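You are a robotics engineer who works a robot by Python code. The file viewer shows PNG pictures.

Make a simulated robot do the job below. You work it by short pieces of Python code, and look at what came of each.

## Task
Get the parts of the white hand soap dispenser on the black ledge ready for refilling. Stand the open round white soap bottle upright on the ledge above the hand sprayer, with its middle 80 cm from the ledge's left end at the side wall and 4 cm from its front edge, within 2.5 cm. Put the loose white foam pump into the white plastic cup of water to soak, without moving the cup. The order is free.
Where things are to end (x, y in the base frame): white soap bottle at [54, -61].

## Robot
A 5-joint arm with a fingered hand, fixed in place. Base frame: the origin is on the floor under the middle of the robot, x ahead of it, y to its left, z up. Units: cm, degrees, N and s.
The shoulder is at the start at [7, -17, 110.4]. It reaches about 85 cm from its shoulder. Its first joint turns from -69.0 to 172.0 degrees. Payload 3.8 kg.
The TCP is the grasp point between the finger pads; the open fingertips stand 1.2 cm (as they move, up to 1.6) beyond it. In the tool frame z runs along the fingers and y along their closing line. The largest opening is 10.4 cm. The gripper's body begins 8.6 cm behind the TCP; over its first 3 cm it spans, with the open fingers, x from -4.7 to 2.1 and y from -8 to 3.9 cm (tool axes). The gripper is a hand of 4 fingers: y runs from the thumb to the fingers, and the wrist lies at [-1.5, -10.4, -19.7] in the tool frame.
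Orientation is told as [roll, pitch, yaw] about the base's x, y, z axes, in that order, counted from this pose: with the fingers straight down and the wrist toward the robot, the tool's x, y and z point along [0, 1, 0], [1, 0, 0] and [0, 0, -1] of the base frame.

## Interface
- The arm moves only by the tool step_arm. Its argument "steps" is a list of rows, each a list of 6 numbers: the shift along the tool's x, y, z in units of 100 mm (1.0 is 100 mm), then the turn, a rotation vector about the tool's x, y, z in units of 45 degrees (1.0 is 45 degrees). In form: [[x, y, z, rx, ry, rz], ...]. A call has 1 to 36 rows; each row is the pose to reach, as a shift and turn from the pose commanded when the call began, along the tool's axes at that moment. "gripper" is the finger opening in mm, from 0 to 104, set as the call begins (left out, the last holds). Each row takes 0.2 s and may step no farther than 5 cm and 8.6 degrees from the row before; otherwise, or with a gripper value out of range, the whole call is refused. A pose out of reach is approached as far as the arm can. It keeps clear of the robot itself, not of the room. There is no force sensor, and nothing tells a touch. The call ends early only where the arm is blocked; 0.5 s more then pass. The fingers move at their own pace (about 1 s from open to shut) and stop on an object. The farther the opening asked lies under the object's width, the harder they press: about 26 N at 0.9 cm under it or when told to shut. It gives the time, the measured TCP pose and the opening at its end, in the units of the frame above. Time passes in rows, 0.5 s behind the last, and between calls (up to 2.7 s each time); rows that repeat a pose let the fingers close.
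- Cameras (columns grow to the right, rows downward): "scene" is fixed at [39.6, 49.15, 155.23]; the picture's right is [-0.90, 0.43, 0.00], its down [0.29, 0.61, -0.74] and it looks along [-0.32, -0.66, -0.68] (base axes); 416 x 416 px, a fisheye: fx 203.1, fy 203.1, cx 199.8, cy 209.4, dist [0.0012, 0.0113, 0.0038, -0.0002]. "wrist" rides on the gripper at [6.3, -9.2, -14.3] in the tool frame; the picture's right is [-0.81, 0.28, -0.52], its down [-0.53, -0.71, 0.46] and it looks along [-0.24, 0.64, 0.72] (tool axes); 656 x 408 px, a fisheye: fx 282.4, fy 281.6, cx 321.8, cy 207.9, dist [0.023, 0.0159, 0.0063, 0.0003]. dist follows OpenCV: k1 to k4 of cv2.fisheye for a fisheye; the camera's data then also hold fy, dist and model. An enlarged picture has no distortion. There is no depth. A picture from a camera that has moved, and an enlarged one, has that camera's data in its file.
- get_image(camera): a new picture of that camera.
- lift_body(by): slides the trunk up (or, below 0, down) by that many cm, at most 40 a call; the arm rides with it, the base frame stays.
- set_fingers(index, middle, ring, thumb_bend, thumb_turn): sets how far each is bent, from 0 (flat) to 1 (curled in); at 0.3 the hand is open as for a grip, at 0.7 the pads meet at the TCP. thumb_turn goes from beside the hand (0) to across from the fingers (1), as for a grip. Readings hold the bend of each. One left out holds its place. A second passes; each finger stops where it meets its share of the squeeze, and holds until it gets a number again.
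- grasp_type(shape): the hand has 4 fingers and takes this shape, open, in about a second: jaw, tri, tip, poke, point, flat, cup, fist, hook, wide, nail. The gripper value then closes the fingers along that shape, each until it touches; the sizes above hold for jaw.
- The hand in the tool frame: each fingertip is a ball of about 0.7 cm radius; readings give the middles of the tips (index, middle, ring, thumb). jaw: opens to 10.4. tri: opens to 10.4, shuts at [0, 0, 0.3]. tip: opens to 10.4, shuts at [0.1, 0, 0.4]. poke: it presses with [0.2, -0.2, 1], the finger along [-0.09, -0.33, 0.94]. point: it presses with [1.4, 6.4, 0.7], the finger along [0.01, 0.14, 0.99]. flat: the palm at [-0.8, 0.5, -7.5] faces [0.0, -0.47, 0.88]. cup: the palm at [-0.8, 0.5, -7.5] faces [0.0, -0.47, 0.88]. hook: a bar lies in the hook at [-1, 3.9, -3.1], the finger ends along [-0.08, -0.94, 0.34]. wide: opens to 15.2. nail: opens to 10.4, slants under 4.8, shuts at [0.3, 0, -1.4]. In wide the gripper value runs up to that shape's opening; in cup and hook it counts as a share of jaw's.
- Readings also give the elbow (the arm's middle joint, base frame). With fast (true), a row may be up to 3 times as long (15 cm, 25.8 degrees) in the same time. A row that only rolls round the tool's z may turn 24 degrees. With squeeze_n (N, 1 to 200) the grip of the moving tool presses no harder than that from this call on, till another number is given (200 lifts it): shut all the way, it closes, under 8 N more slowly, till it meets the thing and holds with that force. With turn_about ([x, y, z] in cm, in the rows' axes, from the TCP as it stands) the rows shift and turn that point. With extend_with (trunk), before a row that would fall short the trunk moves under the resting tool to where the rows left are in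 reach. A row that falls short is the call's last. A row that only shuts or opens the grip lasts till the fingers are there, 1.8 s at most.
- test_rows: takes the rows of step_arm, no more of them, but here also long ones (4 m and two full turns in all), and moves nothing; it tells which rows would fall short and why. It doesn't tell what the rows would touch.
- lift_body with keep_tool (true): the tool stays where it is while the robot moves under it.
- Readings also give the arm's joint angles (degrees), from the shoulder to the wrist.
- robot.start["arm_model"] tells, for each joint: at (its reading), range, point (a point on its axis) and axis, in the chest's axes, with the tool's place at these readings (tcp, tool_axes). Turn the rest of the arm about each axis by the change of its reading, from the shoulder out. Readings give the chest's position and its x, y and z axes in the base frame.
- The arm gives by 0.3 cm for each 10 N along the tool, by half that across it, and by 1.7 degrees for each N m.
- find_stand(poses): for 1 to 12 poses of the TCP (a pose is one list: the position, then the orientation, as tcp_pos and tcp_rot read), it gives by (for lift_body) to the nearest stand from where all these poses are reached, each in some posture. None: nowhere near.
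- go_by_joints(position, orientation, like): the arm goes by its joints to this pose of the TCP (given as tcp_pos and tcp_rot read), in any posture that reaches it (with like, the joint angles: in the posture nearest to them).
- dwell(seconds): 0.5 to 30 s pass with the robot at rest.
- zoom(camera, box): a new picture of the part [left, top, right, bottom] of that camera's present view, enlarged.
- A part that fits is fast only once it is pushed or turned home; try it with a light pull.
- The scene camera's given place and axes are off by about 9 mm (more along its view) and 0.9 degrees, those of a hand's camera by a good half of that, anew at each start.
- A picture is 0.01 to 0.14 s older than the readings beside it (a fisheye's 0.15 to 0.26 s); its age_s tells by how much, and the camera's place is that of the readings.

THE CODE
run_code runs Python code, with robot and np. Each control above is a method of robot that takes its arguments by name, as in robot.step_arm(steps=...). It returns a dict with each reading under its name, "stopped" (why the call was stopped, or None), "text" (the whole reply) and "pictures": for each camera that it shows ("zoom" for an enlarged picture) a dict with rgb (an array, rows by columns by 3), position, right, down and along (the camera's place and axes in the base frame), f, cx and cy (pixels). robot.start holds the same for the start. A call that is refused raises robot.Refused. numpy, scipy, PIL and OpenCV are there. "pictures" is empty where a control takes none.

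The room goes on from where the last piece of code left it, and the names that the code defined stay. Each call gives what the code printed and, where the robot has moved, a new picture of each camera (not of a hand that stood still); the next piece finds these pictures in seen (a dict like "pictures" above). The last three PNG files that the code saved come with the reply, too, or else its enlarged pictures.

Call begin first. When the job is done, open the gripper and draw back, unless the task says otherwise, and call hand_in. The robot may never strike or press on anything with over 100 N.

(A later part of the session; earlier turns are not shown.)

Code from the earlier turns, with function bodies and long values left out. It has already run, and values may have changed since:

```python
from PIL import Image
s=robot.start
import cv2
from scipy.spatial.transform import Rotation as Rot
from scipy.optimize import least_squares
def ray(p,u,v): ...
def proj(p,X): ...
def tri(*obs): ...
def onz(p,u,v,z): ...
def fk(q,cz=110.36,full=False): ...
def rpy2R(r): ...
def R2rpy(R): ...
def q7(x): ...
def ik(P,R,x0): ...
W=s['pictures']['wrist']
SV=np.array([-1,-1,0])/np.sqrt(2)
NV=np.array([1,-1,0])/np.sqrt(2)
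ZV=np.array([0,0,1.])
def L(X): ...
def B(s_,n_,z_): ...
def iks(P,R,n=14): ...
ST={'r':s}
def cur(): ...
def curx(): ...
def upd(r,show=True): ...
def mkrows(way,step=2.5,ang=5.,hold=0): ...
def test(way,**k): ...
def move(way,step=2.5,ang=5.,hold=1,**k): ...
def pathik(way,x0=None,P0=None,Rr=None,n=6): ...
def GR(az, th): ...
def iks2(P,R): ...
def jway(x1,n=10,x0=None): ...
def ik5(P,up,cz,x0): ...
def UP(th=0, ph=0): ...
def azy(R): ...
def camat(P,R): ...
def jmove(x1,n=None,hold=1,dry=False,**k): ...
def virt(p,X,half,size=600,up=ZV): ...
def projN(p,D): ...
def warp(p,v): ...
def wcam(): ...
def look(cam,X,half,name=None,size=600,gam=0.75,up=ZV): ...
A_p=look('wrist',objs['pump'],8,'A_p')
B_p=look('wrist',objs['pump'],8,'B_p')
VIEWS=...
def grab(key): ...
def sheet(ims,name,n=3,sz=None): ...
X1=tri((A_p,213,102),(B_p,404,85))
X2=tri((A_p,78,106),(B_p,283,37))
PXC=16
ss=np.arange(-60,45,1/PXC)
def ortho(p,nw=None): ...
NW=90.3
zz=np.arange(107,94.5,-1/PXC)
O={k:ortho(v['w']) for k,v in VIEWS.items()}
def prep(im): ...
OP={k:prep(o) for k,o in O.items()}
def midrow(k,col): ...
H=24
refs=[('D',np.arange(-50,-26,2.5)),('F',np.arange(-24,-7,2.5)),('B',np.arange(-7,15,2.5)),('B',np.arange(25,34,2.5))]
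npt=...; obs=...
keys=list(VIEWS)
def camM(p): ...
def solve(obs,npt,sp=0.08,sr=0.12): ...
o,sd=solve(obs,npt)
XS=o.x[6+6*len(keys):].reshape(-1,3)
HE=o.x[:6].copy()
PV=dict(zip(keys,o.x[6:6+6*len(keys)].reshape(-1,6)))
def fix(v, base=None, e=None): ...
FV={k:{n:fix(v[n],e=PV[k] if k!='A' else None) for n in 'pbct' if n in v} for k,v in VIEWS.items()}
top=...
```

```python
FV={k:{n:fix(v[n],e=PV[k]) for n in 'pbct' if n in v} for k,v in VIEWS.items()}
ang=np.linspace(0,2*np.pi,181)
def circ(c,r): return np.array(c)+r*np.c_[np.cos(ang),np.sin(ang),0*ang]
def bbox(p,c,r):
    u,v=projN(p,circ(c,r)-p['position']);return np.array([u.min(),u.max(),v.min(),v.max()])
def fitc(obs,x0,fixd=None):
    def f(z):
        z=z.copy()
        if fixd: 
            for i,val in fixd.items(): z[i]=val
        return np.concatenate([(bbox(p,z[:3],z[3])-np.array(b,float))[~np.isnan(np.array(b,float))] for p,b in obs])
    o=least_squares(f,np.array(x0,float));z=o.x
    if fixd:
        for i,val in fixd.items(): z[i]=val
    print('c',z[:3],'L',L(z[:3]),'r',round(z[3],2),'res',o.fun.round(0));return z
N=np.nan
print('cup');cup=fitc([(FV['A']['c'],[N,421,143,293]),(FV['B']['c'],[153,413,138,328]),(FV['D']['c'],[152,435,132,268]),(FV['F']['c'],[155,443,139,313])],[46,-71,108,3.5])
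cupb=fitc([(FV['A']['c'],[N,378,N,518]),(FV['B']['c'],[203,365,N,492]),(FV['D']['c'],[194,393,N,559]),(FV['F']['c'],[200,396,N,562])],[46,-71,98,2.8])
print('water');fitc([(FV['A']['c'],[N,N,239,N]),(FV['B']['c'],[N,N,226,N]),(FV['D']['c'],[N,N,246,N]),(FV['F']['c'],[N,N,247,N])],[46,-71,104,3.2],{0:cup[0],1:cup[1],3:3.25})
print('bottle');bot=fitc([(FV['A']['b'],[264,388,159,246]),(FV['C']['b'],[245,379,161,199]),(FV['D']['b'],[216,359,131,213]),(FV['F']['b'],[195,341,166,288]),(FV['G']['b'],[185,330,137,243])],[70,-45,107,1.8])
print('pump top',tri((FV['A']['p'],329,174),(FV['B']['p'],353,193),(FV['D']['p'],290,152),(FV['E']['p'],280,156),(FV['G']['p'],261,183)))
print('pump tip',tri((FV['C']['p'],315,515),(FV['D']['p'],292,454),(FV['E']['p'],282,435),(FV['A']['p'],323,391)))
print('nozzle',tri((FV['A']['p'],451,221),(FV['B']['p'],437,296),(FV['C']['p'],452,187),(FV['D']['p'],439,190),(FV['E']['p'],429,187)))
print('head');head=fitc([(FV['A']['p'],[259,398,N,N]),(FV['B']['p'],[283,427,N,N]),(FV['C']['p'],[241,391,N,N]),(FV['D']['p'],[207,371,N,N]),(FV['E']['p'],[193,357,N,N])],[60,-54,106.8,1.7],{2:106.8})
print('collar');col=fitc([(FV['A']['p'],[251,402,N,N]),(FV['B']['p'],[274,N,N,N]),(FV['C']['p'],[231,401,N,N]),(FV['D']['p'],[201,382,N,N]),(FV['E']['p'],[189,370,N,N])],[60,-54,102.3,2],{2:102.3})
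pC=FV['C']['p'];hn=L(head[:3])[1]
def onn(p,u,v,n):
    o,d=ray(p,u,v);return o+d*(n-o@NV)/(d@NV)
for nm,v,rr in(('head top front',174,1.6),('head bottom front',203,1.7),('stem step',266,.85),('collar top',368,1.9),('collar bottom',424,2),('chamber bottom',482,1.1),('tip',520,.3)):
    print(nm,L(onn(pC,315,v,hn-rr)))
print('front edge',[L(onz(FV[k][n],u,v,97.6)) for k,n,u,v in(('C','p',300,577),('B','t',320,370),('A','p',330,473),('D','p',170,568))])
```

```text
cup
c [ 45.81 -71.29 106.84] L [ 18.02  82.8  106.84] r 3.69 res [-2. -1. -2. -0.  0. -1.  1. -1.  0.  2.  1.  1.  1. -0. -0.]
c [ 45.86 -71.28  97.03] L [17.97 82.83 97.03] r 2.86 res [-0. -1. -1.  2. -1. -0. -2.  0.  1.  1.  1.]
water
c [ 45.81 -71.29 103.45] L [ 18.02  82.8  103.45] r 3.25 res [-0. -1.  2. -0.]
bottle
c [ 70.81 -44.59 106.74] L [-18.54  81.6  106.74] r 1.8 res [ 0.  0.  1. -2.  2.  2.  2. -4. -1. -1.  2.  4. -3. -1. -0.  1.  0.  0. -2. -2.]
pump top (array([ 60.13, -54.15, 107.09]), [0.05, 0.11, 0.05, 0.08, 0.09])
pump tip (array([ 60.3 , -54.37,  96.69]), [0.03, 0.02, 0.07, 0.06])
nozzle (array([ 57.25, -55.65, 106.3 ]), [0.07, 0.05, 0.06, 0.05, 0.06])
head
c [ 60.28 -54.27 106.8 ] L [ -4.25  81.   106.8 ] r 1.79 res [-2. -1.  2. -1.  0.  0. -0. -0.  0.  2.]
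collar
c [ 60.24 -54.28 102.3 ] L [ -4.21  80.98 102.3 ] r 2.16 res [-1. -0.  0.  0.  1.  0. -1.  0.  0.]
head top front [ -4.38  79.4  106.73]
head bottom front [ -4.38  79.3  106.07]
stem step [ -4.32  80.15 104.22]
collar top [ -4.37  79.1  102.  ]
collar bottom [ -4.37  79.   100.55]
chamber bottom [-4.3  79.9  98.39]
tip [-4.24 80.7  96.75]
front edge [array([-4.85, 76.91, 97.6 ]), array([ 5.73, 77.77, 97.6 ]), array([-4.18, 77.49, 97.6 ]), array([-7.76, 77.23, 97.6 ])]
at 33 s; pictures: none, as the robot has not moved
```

```python
PUMP=np.array([60.26,-54.28,106.5]);CUP=np.array([45.83,-71.29,106.85]);ZL=96.75
for cz in (104,108,112,116):
    for nm,P in(('pump',PUMP),('pump+12',PUMP+[0,0,12]),('cup',CUP+[0,0,1]),('cup+12',CUP+[0,0,12])):
        x,e=ik5(P,UP(0,0),cz,[80,40,60,-100,0]);R=fk(q7(x),cz)[1];print(cz,nm,x.round(1),round(e,2),round(azy(R),1))
x,e=ik5(PUMP+[0,0,13],UP(0,0),curx()[5],[90,40,60,-100,0]);print(x,e)
r=jmove(x)
r=upd(robot.grasp_type(shape='tri'));print(r['bend'],r['fingertips'])
def grip(g,n=4,**k):
    r=upd(robot.step_arm(steps=[[0]*6]*n,gripper=g,**k));print('  ',r['bend'],r['fingertips']);return r
for g in (60,46,36): grip(g)
T1=look('scene',cur()[0]+[0,0,2],11,'T1');T2=look('wrist',cur()[0]+[0,0,1],6,'T2')
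```

```text
104 pump [  89.3   36.4   50.  -102.4    0.7  104. ] 0.0 -36.9
104 pump+12 [116.8  34.6  21.3 -95.8 -23.2 104. ] 2.9 -13.6
104 cup [105.6  54.8  29.9 -93.5 -21.1 104. ] 0.39 -36.7
104 cup+12 [ 114.8   52.5   34.6 -100.2  -28.8  104. ] 5.69 -28.2
108 pump [  80.7   37.    57.4 -103.3    9.3  108. ] 0.0 -44.2
108 pump+12 [113.5  35.2  20.9 -94.3 -21.7 108. ] 1.08 -15.5
108 cup [ 86.6  55.9  46.4 -97.6   4.7 108. ] 0.0 -59.6
108 cup+12 [111.5  53.5  33.4 -98.3 -26.4 108. ] 3.64 -31.0
112 pump [  73.4   37.5   62.1 -103.    16.8  112. ] 0.0 -49.9
112 pump+12 [101.   35.6  36.6 -99.  -10.6 112. ] 0.0 -26.6
112 cup [ 75.7  56.7  52.2 -99.   20.1 112. ] 0.0 -72.2
112 cup+12 [108.1  54.3  31.6 -95.8 -23.6 112. ] 1.72 -34.2
116 pump [  67.    37.7   65.1 -101.9   23.4  116. ] 0.0 -54.5
116 pump+12 [  89.3   36.4   50.  -102.4    0.7  116. ] 0.0 -36.9
116 cup [ 67.7  56.9  54.5 -99.3  32.  116. ] 0.0 -81.4
116 cup+12 [102.4  54.9  32.2 -93.7 -17.  116. ] 0.0 -40.6
[112.17  35.41  20.7  -93.5  -21.03 110.58] 0.39739785013454076
path L min [ -8.73  73.2  119.26] max [ -4.08  81.75 122.38] n 27
t 39.1 stop None tcp [60.24, -54.25, 119.26] L [ -4.24  80.96 119.26] rot [0.2, -0.5, -16.6] open 10.39 q [112.2, 35.4, 0.0, 20.9, 0.0, -93.7, -20.8] cz 110.58
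t 40.0 stop None tcp [60.23, -54.25, 119.26] L [ -4.23  80.95 119.26] rot [0.2, -0.5, -16.6] open 10.21 q [112.1, 35.4, 0.0, 20.9, 0.0, -93.7, -20.7] cz 110.58
[0.31, 0.3, 0.93, 0.3, 0.97] [[0.89, 5.75, 0.28], [-0.87, 5.89, 0.41], [-2.5, -0.77, -5.17], [-0.01, -5.82, 0.19]]
t 41.8 stop None tcp [60.23, -54.25, 119.26] L [ -4.23  80.95 119.26] rot [0.2, -0.5, -16.6] open 5.97 q [112.1, 35.4, 0.0, 20.9, 0.0, -93.7, -20.7] cz 110.58
   [0.47, 0.47, 0.95, 0.47, 1.0] [[0.91, 3.62, 0.44], [-0.76, 3.74, 0.42], [-2.47, -0.7, -5.48], [0.02, -3.86, 0.38]]
t 43.4 stop None tcp [60.23, -54.25, 119.26] L [ -4.23  80.95 119.26] rot [0.2, -0.5, -16.6] open 4.6 q [112.1, 35.4, 0.0, 20.9, 0.0, -93.7, -20.7] cz 110.58
   [0.52, 0.52, 0.95, 0.52, 1.0] [[0.9, 3.02, 0.4], [-0.87, 2.98, 0.4], [-2.47, -0.7, -5.48], [-0.05, -3.06, 0.3]]
t 44.6 stop None tcp [60.23, -54.25, 119.26] L [ -4.23  80.95 119.26] rot [0.2, -0.5, -16.6] open 3.42 q [112.1, 35.4, 0.0, 20.9, 0.0, -93.7, -20.7] cz 110.58
   [0.56, 0.56, 0.95, 0.58, 1.0] [[0.94, 2.54, 0.42], [-0.86, 2.49, 0.29], [-2.54, -0.68, -5.64], [0.01, -2.59, 0.4]]
at 45 s; pictures: scene, wrist, T1.png, T2.png
```

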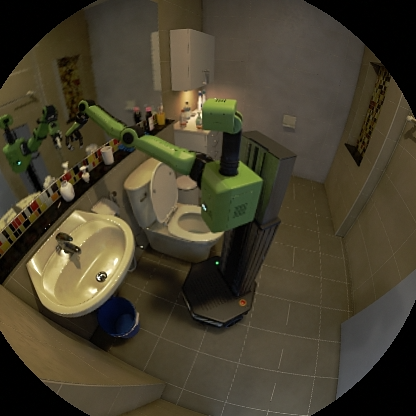

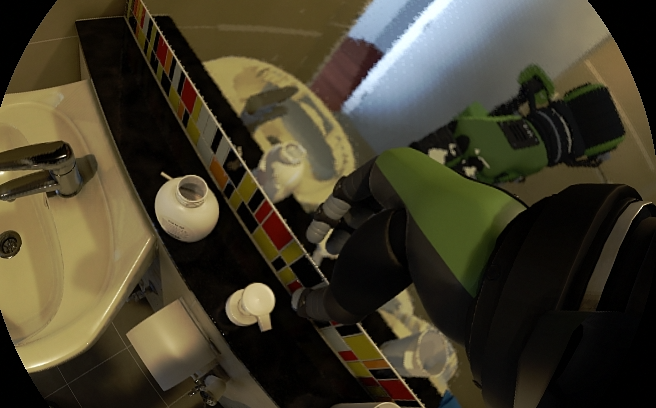

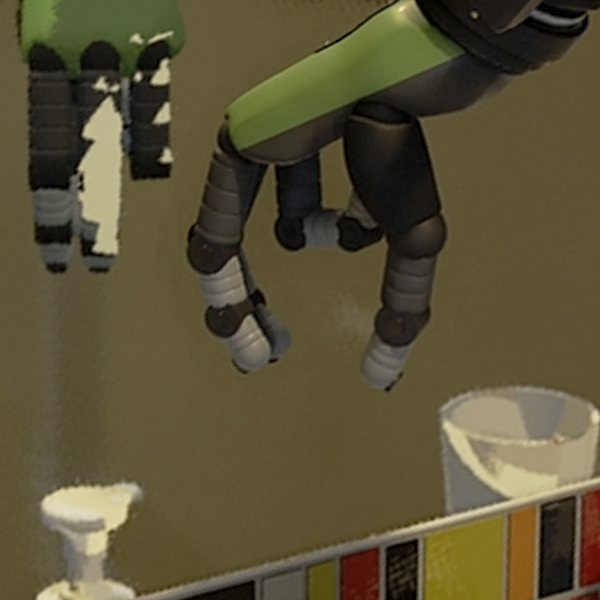

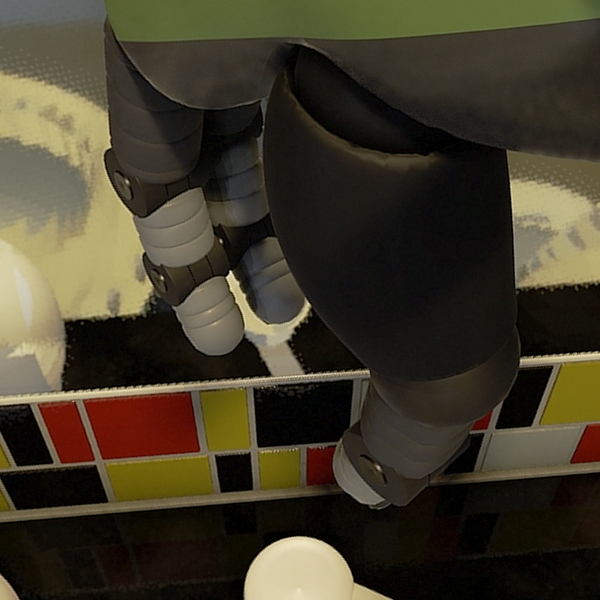

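```python
def overlay(v,name,items,raw=False):
    p=v if (raw or v['cam']=='scene') else fix(v)
    im=np.ascontiguousarray(v['rgb'].copy())
    for kind,a,rr,colr in items:
        if kind=='ball':
            c=proj(p,a);rad=p['f']*rr/np.linalg.norm(a-p['position']);cv2.circle(im,tuple(int(t*16) for t in c),int(rad*16),colr,1,cv2.LINE_AA,4)
        else:
            pts_=circ(a,rr) if kind=='circ' else np.array(a)
            u,w=projN(p,pts_-p['position']);cv2.polylines(im,[np.int32(np.c_[u,w]*16)],False,colr,1,cv2.LINE_AA,4)
    if name: Image.fromarray(im).save(name+'.png')
    return im
def tipitems():
    P,R=cur();return [('ball',P+R@np.array(t),0.7,(0,255,0)) for t in ST['r']['fingertips']]
def pumpitems(c=None):
    c=PUMP if c is None else c
    return [('circ',c+[0,0,.3],1.79,(255,0,0)),('circ',c+[0,0,-.3],1.79,(255,0,0)),('circ',c+[0,0,-5.9],2.16,(255,0,0)),('circ',c+[0,0,-9.75],.33,(255,0,0))]
upd(robot.dwell(seconds=0.6))
T2=look('wrist',cur()[0],4.5);T3=look('wrist',PUMP-[0,0,4],7)
T1=look('scene',PUMP+[0,0,4],15)
sheet([overlay(T2,None,tipitems()),overlay(T2,None,tipitems(),raw=True),overlay(T3,None,pumpitems()),overlay(T1,None,tipitems()+pumpitems())],'ov',2)
WI=robot.get_image(camera='wrist')['pictures']['wrist'];pf=fix(WI)
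print('left end',L(onz(pf,76,21,ZL)),L(onz(pf,125,18,ZL)))
```

```text
t 45.2 stop None tcp [60.23, -54.25, 119.26] L [ -4.23  80.95 119.26] rot [0.2, -0.5, -16.6] open 3.5 q [112.1, 35.4, 0.0, 20.9, 0.0, -93.7, -20.7] cz 110.58
left end [-75.23  78.29  96.75] [-74.59  89.98  96.75]
at 45 s; pictures: scene, wrist, ov.png
```

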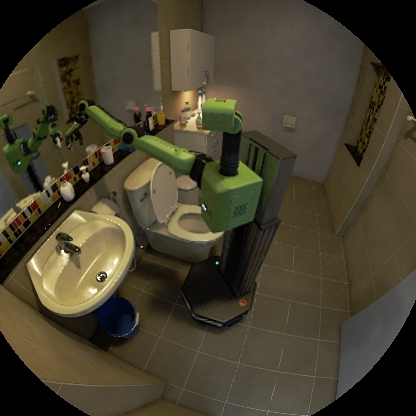

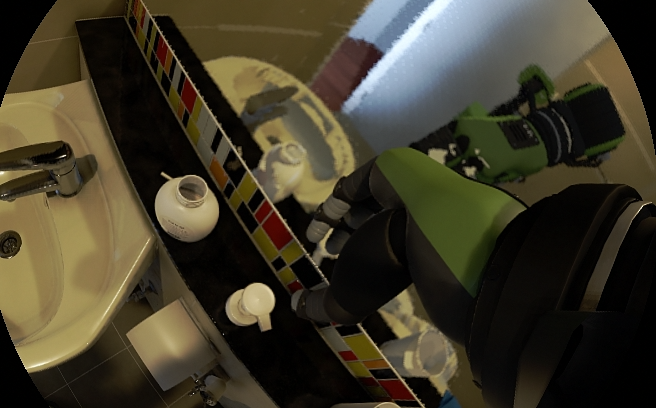

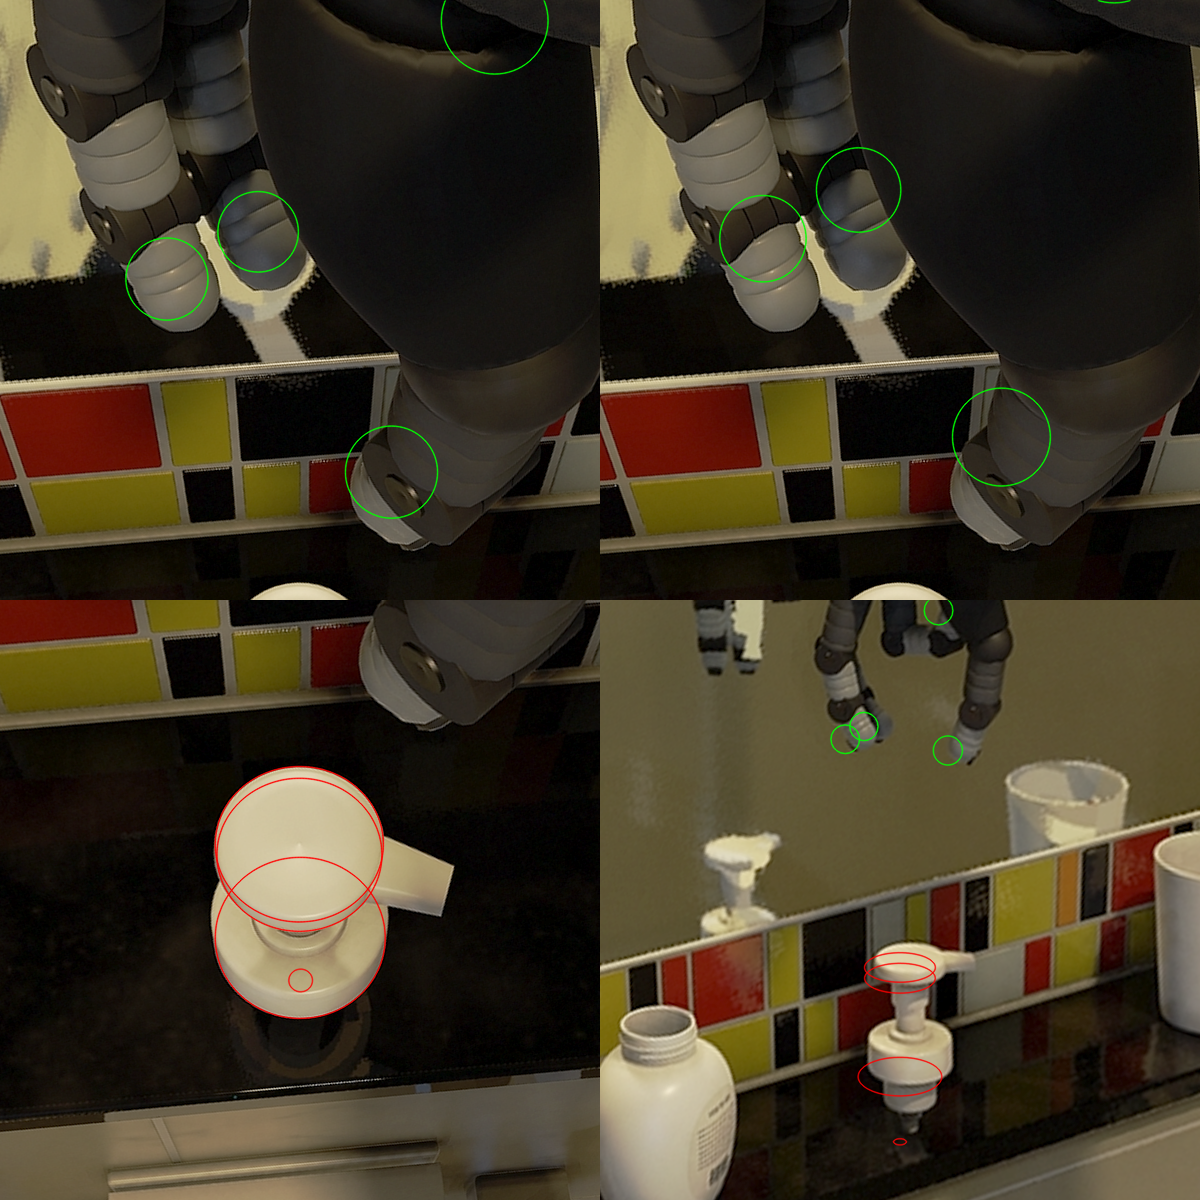

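```python
def cmove(Ps,up=None,step=1.0,ang=3.,hold=2,dry=False,ease=True,**k):
    # straight TCP path through points Ps with free yaw; up = world-up in the tool frame at the end
    x=curx();P0,Rr=cur();Pm,Rm=fk(q7(x),x[5]);off=P0-Pm;Roff=Rr@Rm.T
    u0=Rr.T@ZV;u1=u0 if up is None else np.array(up,float)
    Ps=[P0]+[np.array(p,float) for p in Ps];d=np.r_[0,np.cumsum([np.linalg.norm(b-a) for a,b in zip(Ps,Ps[1:])])]+1e-9*np.arange(len(Ps))
    def at(t,x):
        P=np.array([np.interp(t*d[-1],d,[p[j] for p in Ps]) for j in range(3)]);u=u0+(u1-u0)*t
        return ik5(P-off,u,x[5],x)
    xe=x;tot=0
    for t in np.linspace(0,1,9)[1:]:
        xn,e=at(t,xe);tot=max(tot,np.abs(xn-xe).max()*8);xe=xn
    n=int(min(36-hold,max(2,np.ceil(max(d[-1]/step,tot/ang)*(1.3 if ease else 1)))))
    w=[];emax=0
    for i in range(1,n+1):
        t=i/n
        if ease: t=0.4*t+0.6*(0.5-0.5*np.cos(np.pi*t))
        x,e=at(t,x);emax=max(emax,e);P,R=fk(q7(x),x[5]);w.append((P+off,R))
    print('plan n',n,'ik err',round(emax,2),'end',x.round(1),'az',round(azy(w[-1][1]),1))
    rows=mkrows(w,5,8.5,hold);t=robot.test_rows(steps=rows)
    if dry or emax>0.3 or 'every row' not in t['text']: print('NOT MOVED',t['text']);return None
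    r=robot.step_arm(steps=rows,**k);upd(r);print('   err',cur()[0]-Ps[-1])
    if r['stopped']: print(r['text'])
    return r
grip(60)
upd(robot.lift_body(by=7));upd(robot.dwell(seconds=0.6))
r=cmove([PUMP+[0,0,6]],UP(0,0),step=1.2)
upd(robot.dwell(seconds=0.6))
T2=look('wrist',cur()[0]-[0,0,3],7);T1=look('scene',PUMP+[0,0,2],10)
sheet([overlay(T2,None,tipitems()+pumpitems()),overlay(T1,None,tipitems()+pumpitems())],'ov',2)
```

```text
t 46.6 stop None tcp [60.23, -54.25, 119.26] L [ -4.23  80.95 119.26] rot [0.2, -0.5, -16.6] open 5.89 q [112.1, 35.4, 0.0, 20.9, 0.0, -93.7, -20.7] cz 110.58
   [0.47, 0.47, 0.95, 0.47, 1.0] [[0.92, 3.7, 0.38], [-0.94, 3.74, 0.41], [-2.54, -0.68, -5.64], [0.01, -3.81, 0.22]]
t 48.0 stop None tcp [60.16, -54.27, 126.16] L [ -4.16  80.91 126.16] rot [0.2, -0.5, -16.7] open 5.89 q [112.2, 35.5, 0.0, 21.0, 0.0, -93.7, -20.8] cz 117.39
t 48.6 stop None tcp [60.16, -54.15, 126.32] L [ -4.25  80.83 126.32] rot [0.2, -0.6, -16.6] open 5.89 q [112.2, 35.4, 0.0, 21.0, 0.0, -93.7, -20.8] cz 117.4
plan n 34 ik err 0.0 end [  74.1   37.5   62.1 -103.5   16.1  117.4] az -49.4
t 55.8 stop None tcp [60.15, -54.34, 112.35] L [ -4.11  80.96 112.35] rot [-0.1, 0.0, -49.4] open 5.89 q [74.3, 37.5, 0.0, 61.9, 0.0, -103.5, 16.0] cz 117.4
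   err [-0.11 -0.06 -0.15]
t 56.4 stop None tcp [60.14, -54.35, 112.35] L [ -4.09  80.96 112.35] rot [-0.1, 0.0, -49.4] open 5.89 q [74.3, 37.5, 0.0, 61.9, 0.0, -103.5, 15.9] cz 117.4
at 56 s; pictures: scene, wrist, ov.png
```

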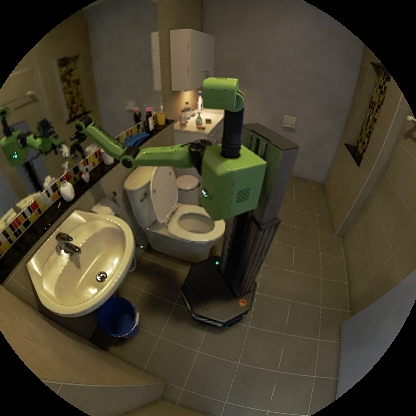

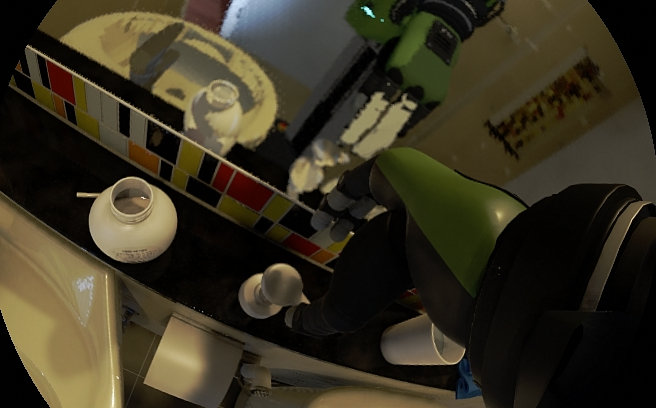

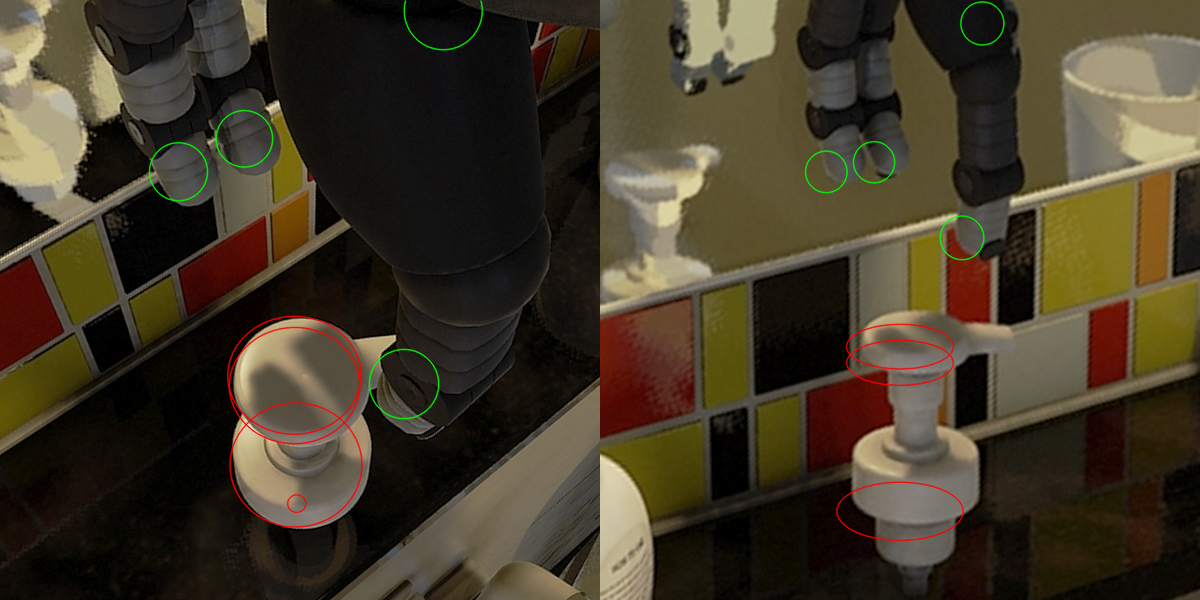

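```python
def lift(by):
    robot.lift_body(by=by);return upd(robot.dwell(seconds=0.8))
lift(-3.0)
lift(106.85-cur()[0][2])
T2=look('wrist',cur()[0]-[0,0,0.5],5);T1=look('scene',PUMP+[0,0,0],7)
sheet([overlay(T2,None,tipitems()+pumpitems()),overlay(T1,None,tipitems()+pumpitems()),T2['rgb'],T1['rgb']],'ov',2)
```

```text
t 58.3 stop None tcp [60.28, -54.2, 109.53] L [ -4.3   80.95 109.53] rot [0.0, 0.2, -49.3] open 5.89 q [74.3, 37.5, 0.0, 61.9, 0.0, -103.5, 16.0] cz 114.28
t 60.0 stop None tcp [60.22, -54.29, 106.95] L [ -4.19  80.97 106.95] rot [0.0, 0.1, -49.4] open 5.89 q [74.2, 37.5, 0.0, 61.9, 0.0, -103.5, 16.0] cz 111.71
at 60 s; pictures: scene, wrist, ov.png
```

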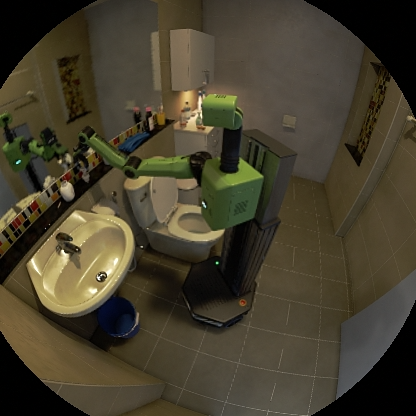

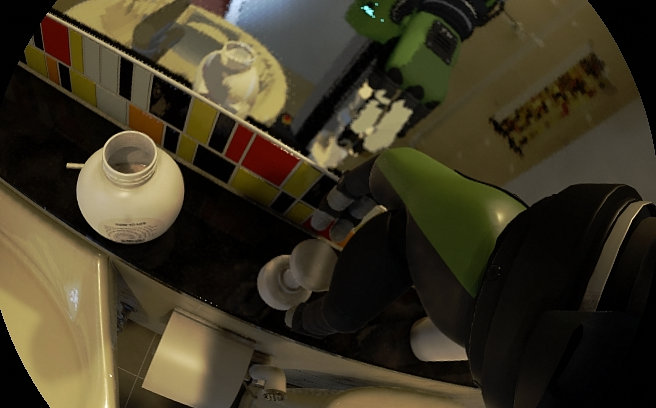

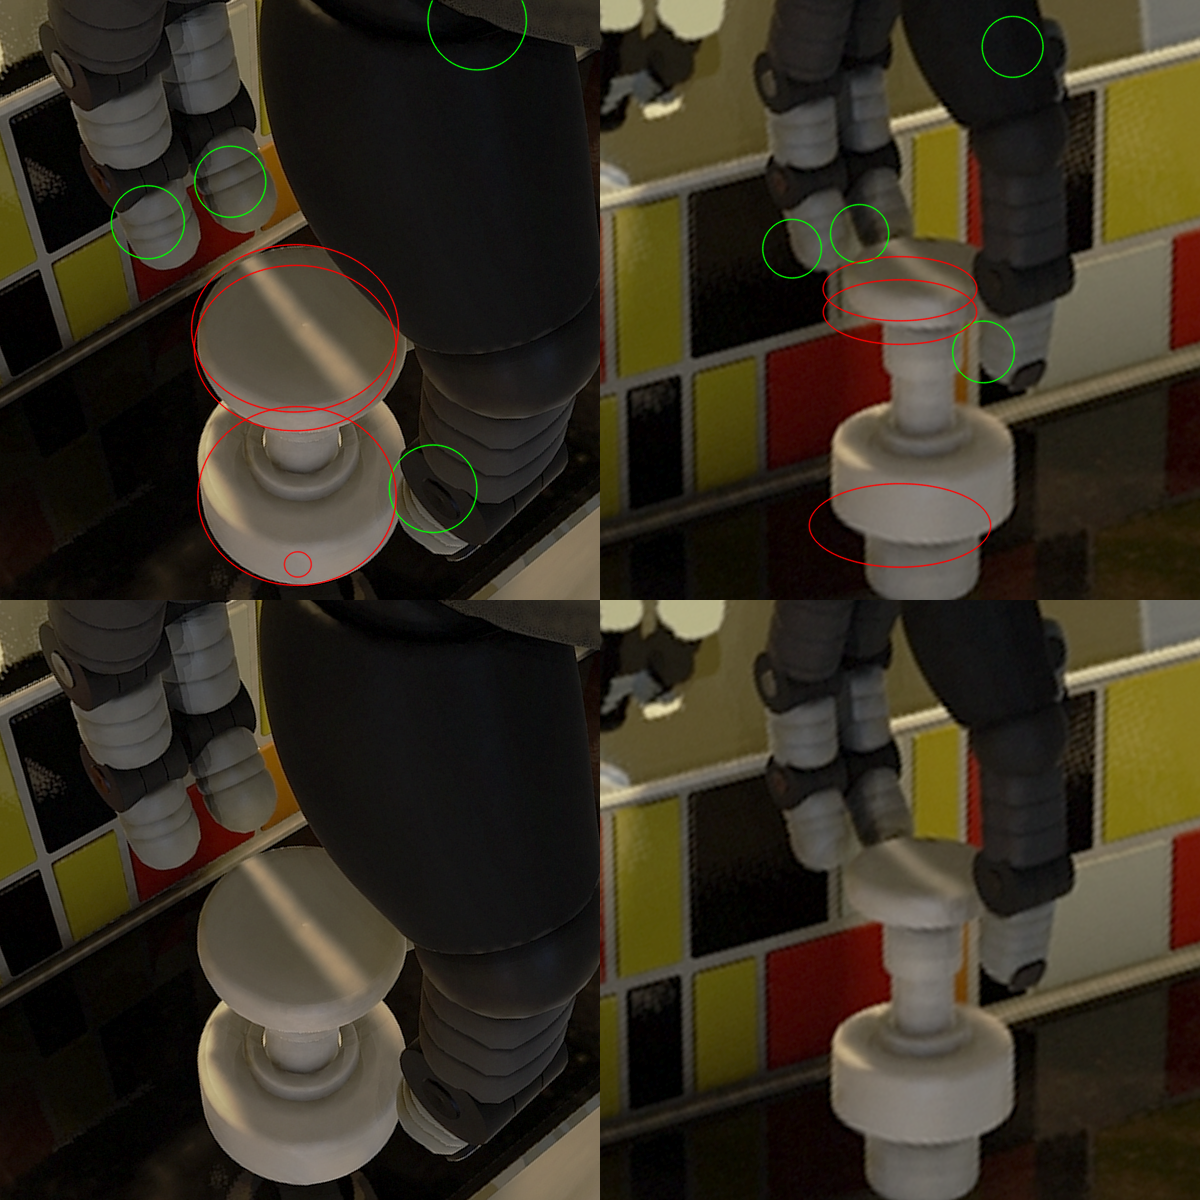

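```python
grip(46,squeeze_n=6);upd(robot.dwell(seconds=0.6))
T2=look('wrist',cur()[0]-[0,0,0.5],4);T1=look('scene',PUMP+[0,0,0],6)
sheet([overlay(T2,None,tipitems()+pumpitems()),T1['rgb']],'ov',2)
```

```text
t 61.4 stop None tcp [60.22, -54.29, 106.95] L [ -4.19  80.97 106.95] rot [0.0, 0.0, -49.4] open 4.65 q [74.2, 37.5, 0.0, 62.0, 0.0, -103.5, 16.0] cz 111.71
   [0.52, 0.52, 0.95, 0.51, 1.0] [[0.86, 3.0, 0.36], [-0.93, 3.0, 0.45], [-2.52, -0.69, -5.49], [-0.01, -3.09, 0.31]]
t 62.0 stop None tcp [60.22, -54.3, 106.95] L [ -4.19  80.98 106.95] rot [0.0, 0.0, -49.4] open 4.67 q [74.2, 37.5, 0.0, 61.9, 0.0, -103.5, 16.0] cz 111.71
at 62 s; pictures: scene, wrist, ov.png
```

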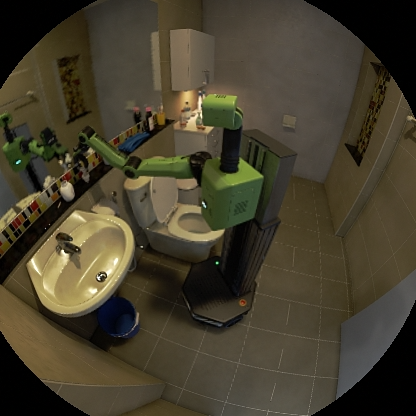

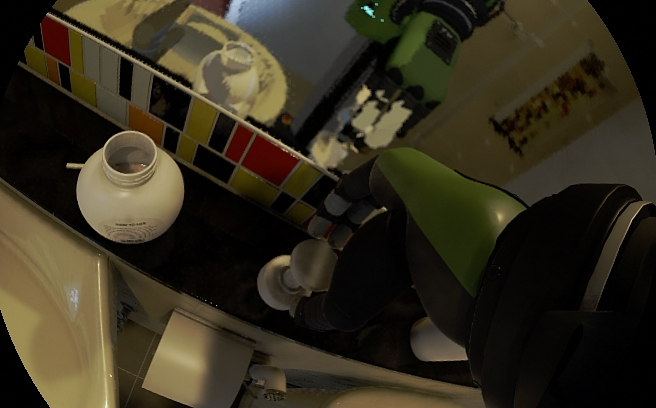

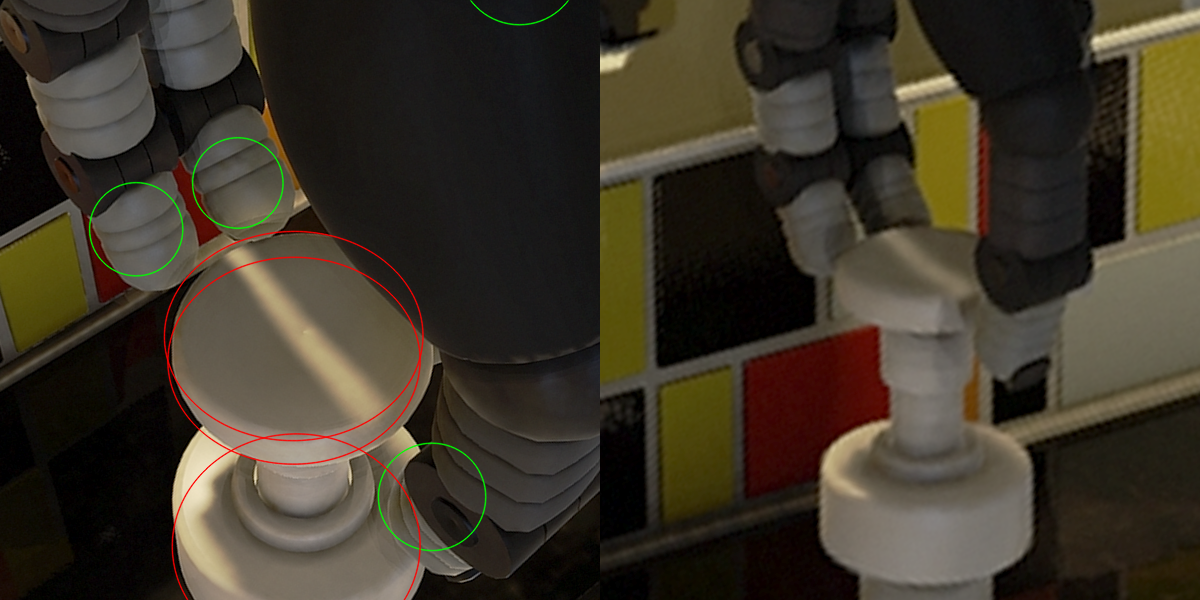

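```python
grip(0,n=8,squeeze_n=6);r=upd(robot.dwell(seconds=0.6));print(r['bend'],r['fingertips'])
T2=look('wrist',cur()[0]-[0,0,1.5],5);T1=look('scene',PUMP+[0,0,-3],8)
sheet([overlay(T2,None,tipitems()+pumpitems()),T1['rgb']],'ov',2)
```

```text
t 64.8 stop None tcp [60.21, -54.29, 106.95] L [ -4.19  80.96 106.95] rot [0.0, 0.0, -49.4] open 2.95 q [74.2, 37.5, 0.0, 61.9, 0.0, -103.5, 16.0] cz 111.71
   [0.6, 0.6, 1.0, 0.57, 1.0] [[0.87, 1.99, 0.39], [-0.92, 2.09, 0.35], [-2.4, -0.46, -6.5], [-0.03, -2.5, 0.32]]
t 65.4 stop None tcp [60.21, -54.29, 106.96] L [ -4.19  80.96 106.96] rot [0.0, 0.1, -49.4] open 2.94 q [74.2, 37.5, 0.0, 61.9, 0.0, -103.5, 16.0] cz 111.71
[0.6, 0.6, 1.0, 0.57, 1.0] [[0.89, 2.07, 0.31], [-0.92, 2.09, 0.35], [-2.53, -0.48, -6.63], [-0.03, -2.5, 0.32]]
at 65 s; pictures: scene, wrist, ov.png
```

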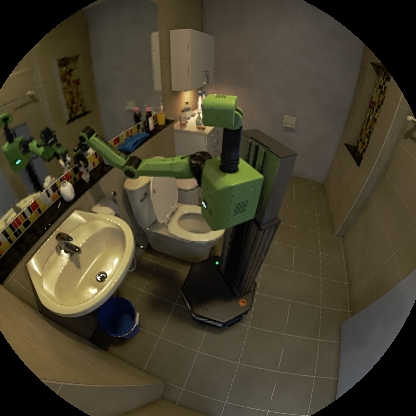

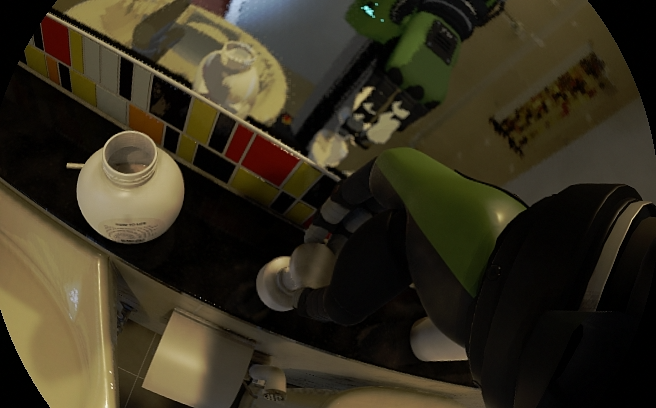

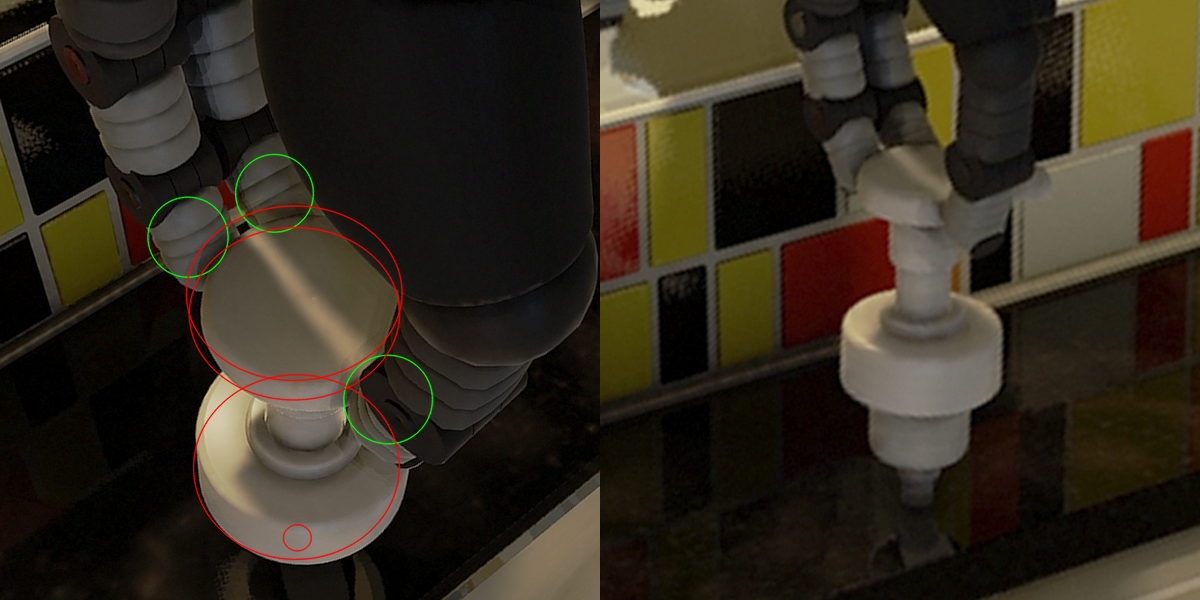

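```python
r=lift(2.0);print(r['fingertips'])
T2=look('wrist',cur()[0]-[0,0,1.5],4);T1=look('scene',cur()[0]+[0,0,-4],8,gam=0.6)
sheet([T2['rgb'],T1['rgb']],'ov',2)
```

```text
t 67.2 stop None tcp [60.2, -54.23, 108.67] L [ -4.22  80.91 108.67] rot [0.0, 0.1, -49.3] open 2.93 q [74.5, 37.5, 0.0, 61.9, 0.0, -103.6, 15.9] cz 113.6
[[0.89, 2.07, 0.31], [-0.92, 2.09, 0.35], [-2.53, -0.48, -6.63], [-0.03, -2.5, 0.32]]
at 67 s; pictures: scene, wrist, ov.png
```

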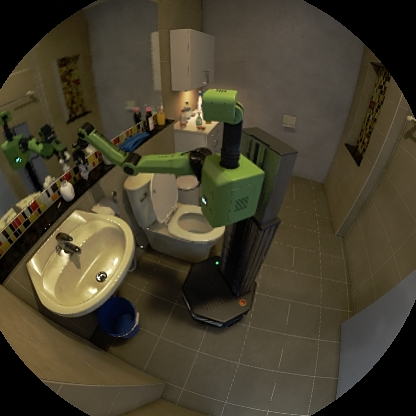

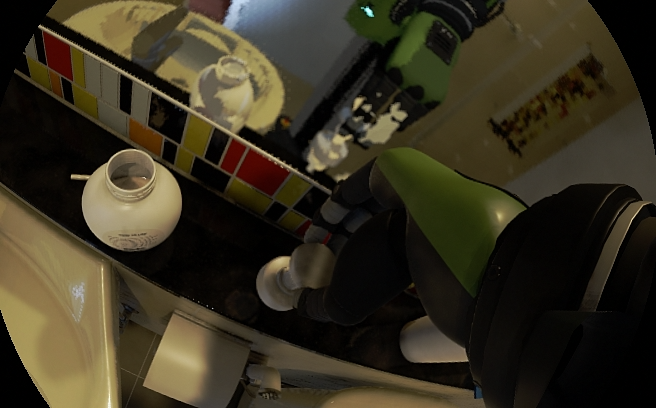

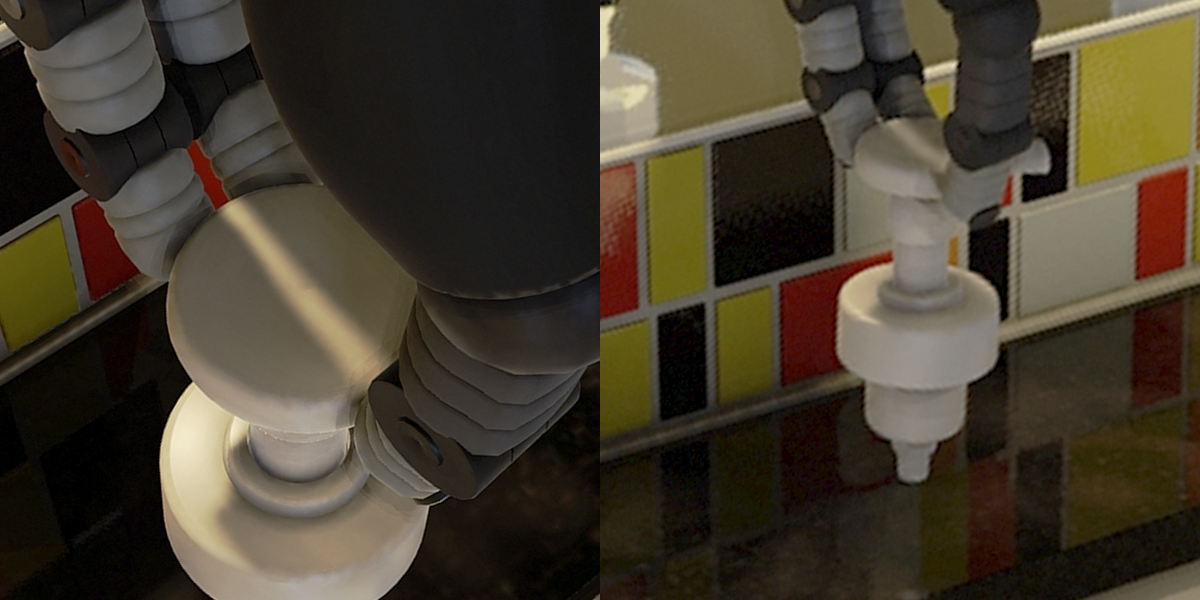

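```python
r=lift(11.3);print(r['fingertips'])
z=cur()[0][2]
TG=np.array([CUP[0]+0.2,CUP[1],z])
r=cmove([TG],UP(0,0),step=1.0)
r=upd(robot.dwell(seconds=0.8));print(r['fingertips'])
def cupitems(): return [('circ',CUP,3.69,(0,160,255)),('circ',np.r_[CUP[:2],97.03],2.86,(0,160,255))]
def held(): 
    P,R=cur();return P+R@np.array([-0.05,-0.2,0.45])
T2=look('wrist',cur()[0]-[0,0,8],9);T1=look('scene',cur()[0]+[0,0,-10],14,gam=0.6)
sheet([overlay(T2,None,cupitems()+pumpitems(held())),overlay(T1,None,cupitems()+pumpitems(held()))],'ov',2)
```

```text
t 69.9 stop None tcp [60.29, -54.2, 120.1] L [ -4.31  80.96 120.1 ] rot [0.0, 0.1, -49.4] open 2.92 q [74.4, 37.5, 0.0, 62.0, 0.0, -103.6, 15.9] cz 125.02
[[0.89, 2.07, 0.31], [-0.92, 2.09, 0.35], [-2.53, -0.48, -6.63], [-0.03, -2.5, 0.32]]
plan n 29 ik err 0.0 end [ 74.4  56.8  52.6 -99.   21.9 125. ] az -73.6
t 76.2 stop None tcp [45.94, -71.46, 120.04] L [ 18.05  83.01 120.04] rot [-0.1, -0.1, -73.6] open 3.01 q [74.5, 56.8, 0.0, 52.4, 0.0, -98.8, 21.8] cz 125.02
   err [-0.09 -0.17 -0.06]
t 77.0 stop None tcp [45.94, -71.45, 120.04] L [ 18.04  83.01 120.04] rot [-0.1, -0.1, -73.6] open 3.04 q [74.5, 56.8, 0.0, 52.4, 0.0, -98.8, 21.8] cz 125.02
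[[0.89, 2.07, 0.31], [-0.8, 1.97, 0.39], [-2.53, -0.48, -6.63], [0.09, -2.43, 0.34]]
at 77 s; pictures: scene, wrist, ov.png
```

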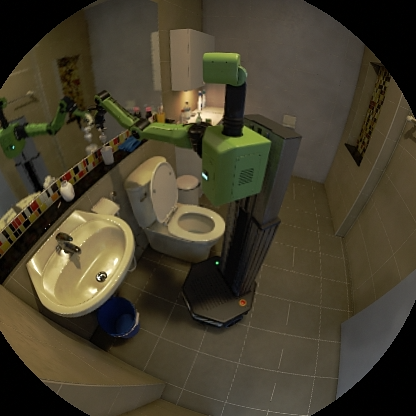

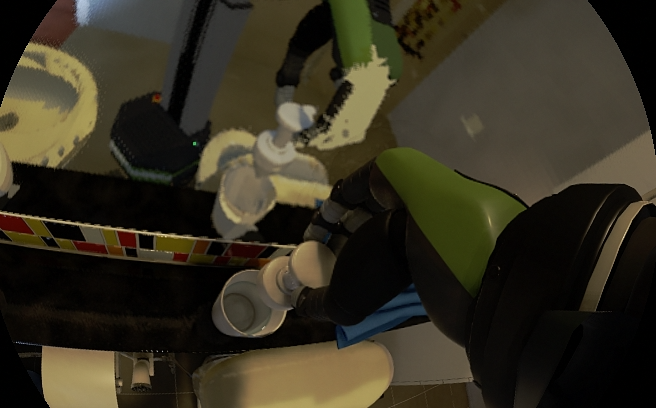

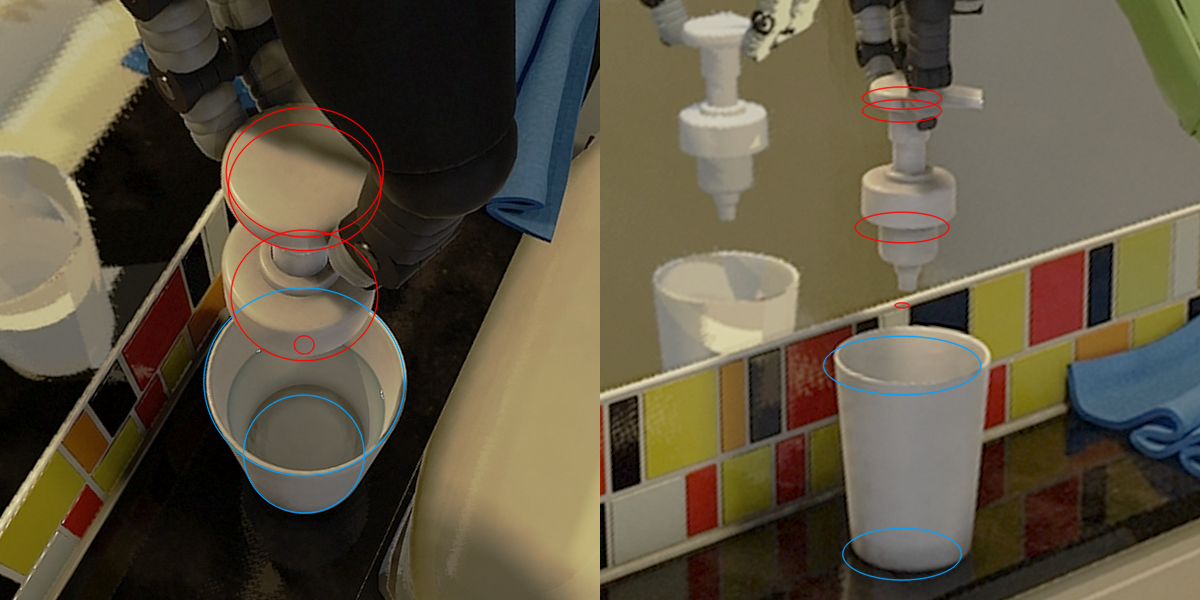

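```python
lift(-4);r=lift(-4);print(r['fingertips'])
T2=look('wrist',cur()[0]-[0,0,4],7);T1=look('scene',CUP+[0,0,-1],11,gam=0.6)
sheet([overlay(T2,None,cupitems()+pumpitems(held())),overlay(T1,None,cupitems())],'ov',2)
```

```text
t 78.9 stop None tcp [45.92, -71.45, 116.03] L [ 18.05  82.99 116.03] rot [-0.2, 0.1, -73.7] open 2.9 q [74.3, 56.8, 0.0, 52.4, 0.0, -98.9, 21.9] cz 121.03
t 80.8 stop None tcp [46.09, -71.5, 112.07] L [ 17.97  83.15 112.07] rot [-0.3, 0.2, -73.7] open 2.99 q [74.0, 56.8, 0.0, 52.3, 0.0, -98.7, 22.1] cz 117.35
[[0.89, 2.07, 0.31], [-0.8, 1.97, 0.39], [-2.53, -0.48, -6.63], [0.09, -2.38, 0.33]]
at 81 s; pictures: scene, wrist, ov.png
```

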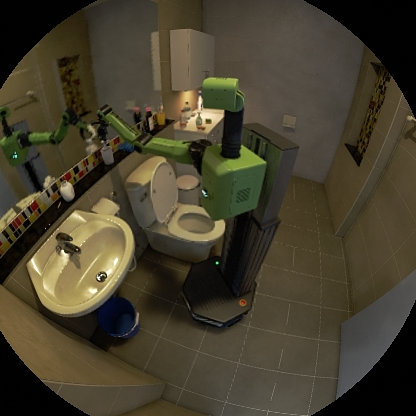

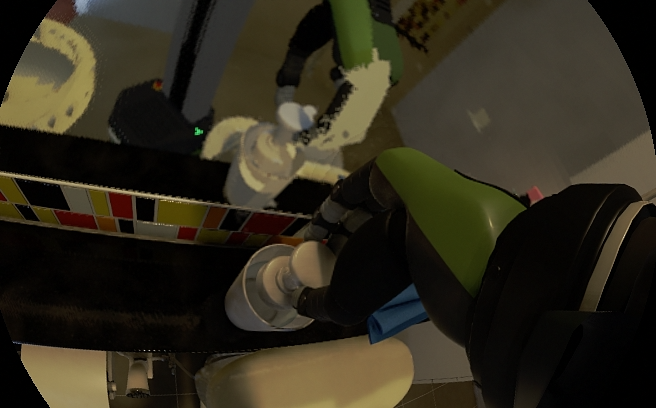

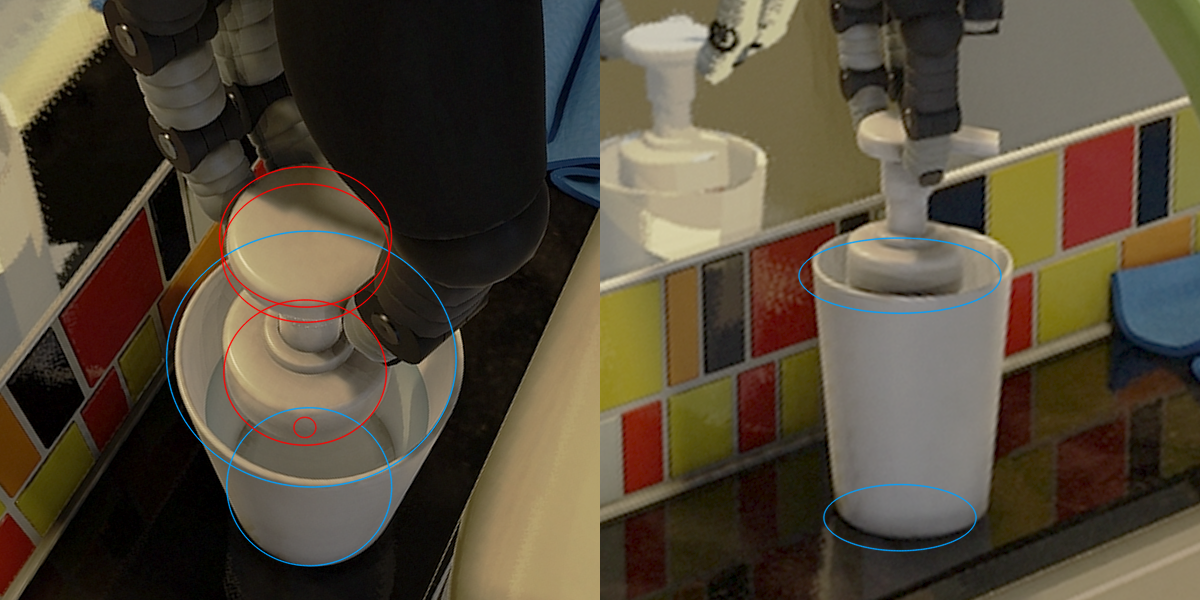

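```python
lift(-2.2);r=lift(108.0-cur()[0][2]);print(r['fingertips'])
T2=look('wrist',cur()[0]-[0,0,2],6);T1=look('scene',CUP+[0,0,-2],9,gam=0.6)
sheet([overlay(T2,None,cupitems()+tipitems()),overlay(T1,None,cupitems())],'ov',2)
```

```text
t 82.6 stop None tcp [45.99, -71.47, 109.91] L [ 18.02  83.06 109.91] rot [-0.3, 0.2, -73.7] open 2.99 q [74.1, 56.8, 0.0, 52.3, 0.0, -98.8, 22.0] cz 115.17
t 84.4 stop None tcp [46.0, -71.46, 108.02] L [ 18.    83.06 108.02] rot [-0.1, 0.1, -73.7] open 2.99 q [74.2, 56.8, 0.0, 52.4, 0.0, -98.8, 21.9] cz 113.07
[[0.89, 2.07, 0.31], [-0.8, 1.97, 0.39], [-2.53, -0.48, -6.63], [0.09, -2.38, 0.33]]
at 84 s; pictures: scene, wrist, ov.png
```

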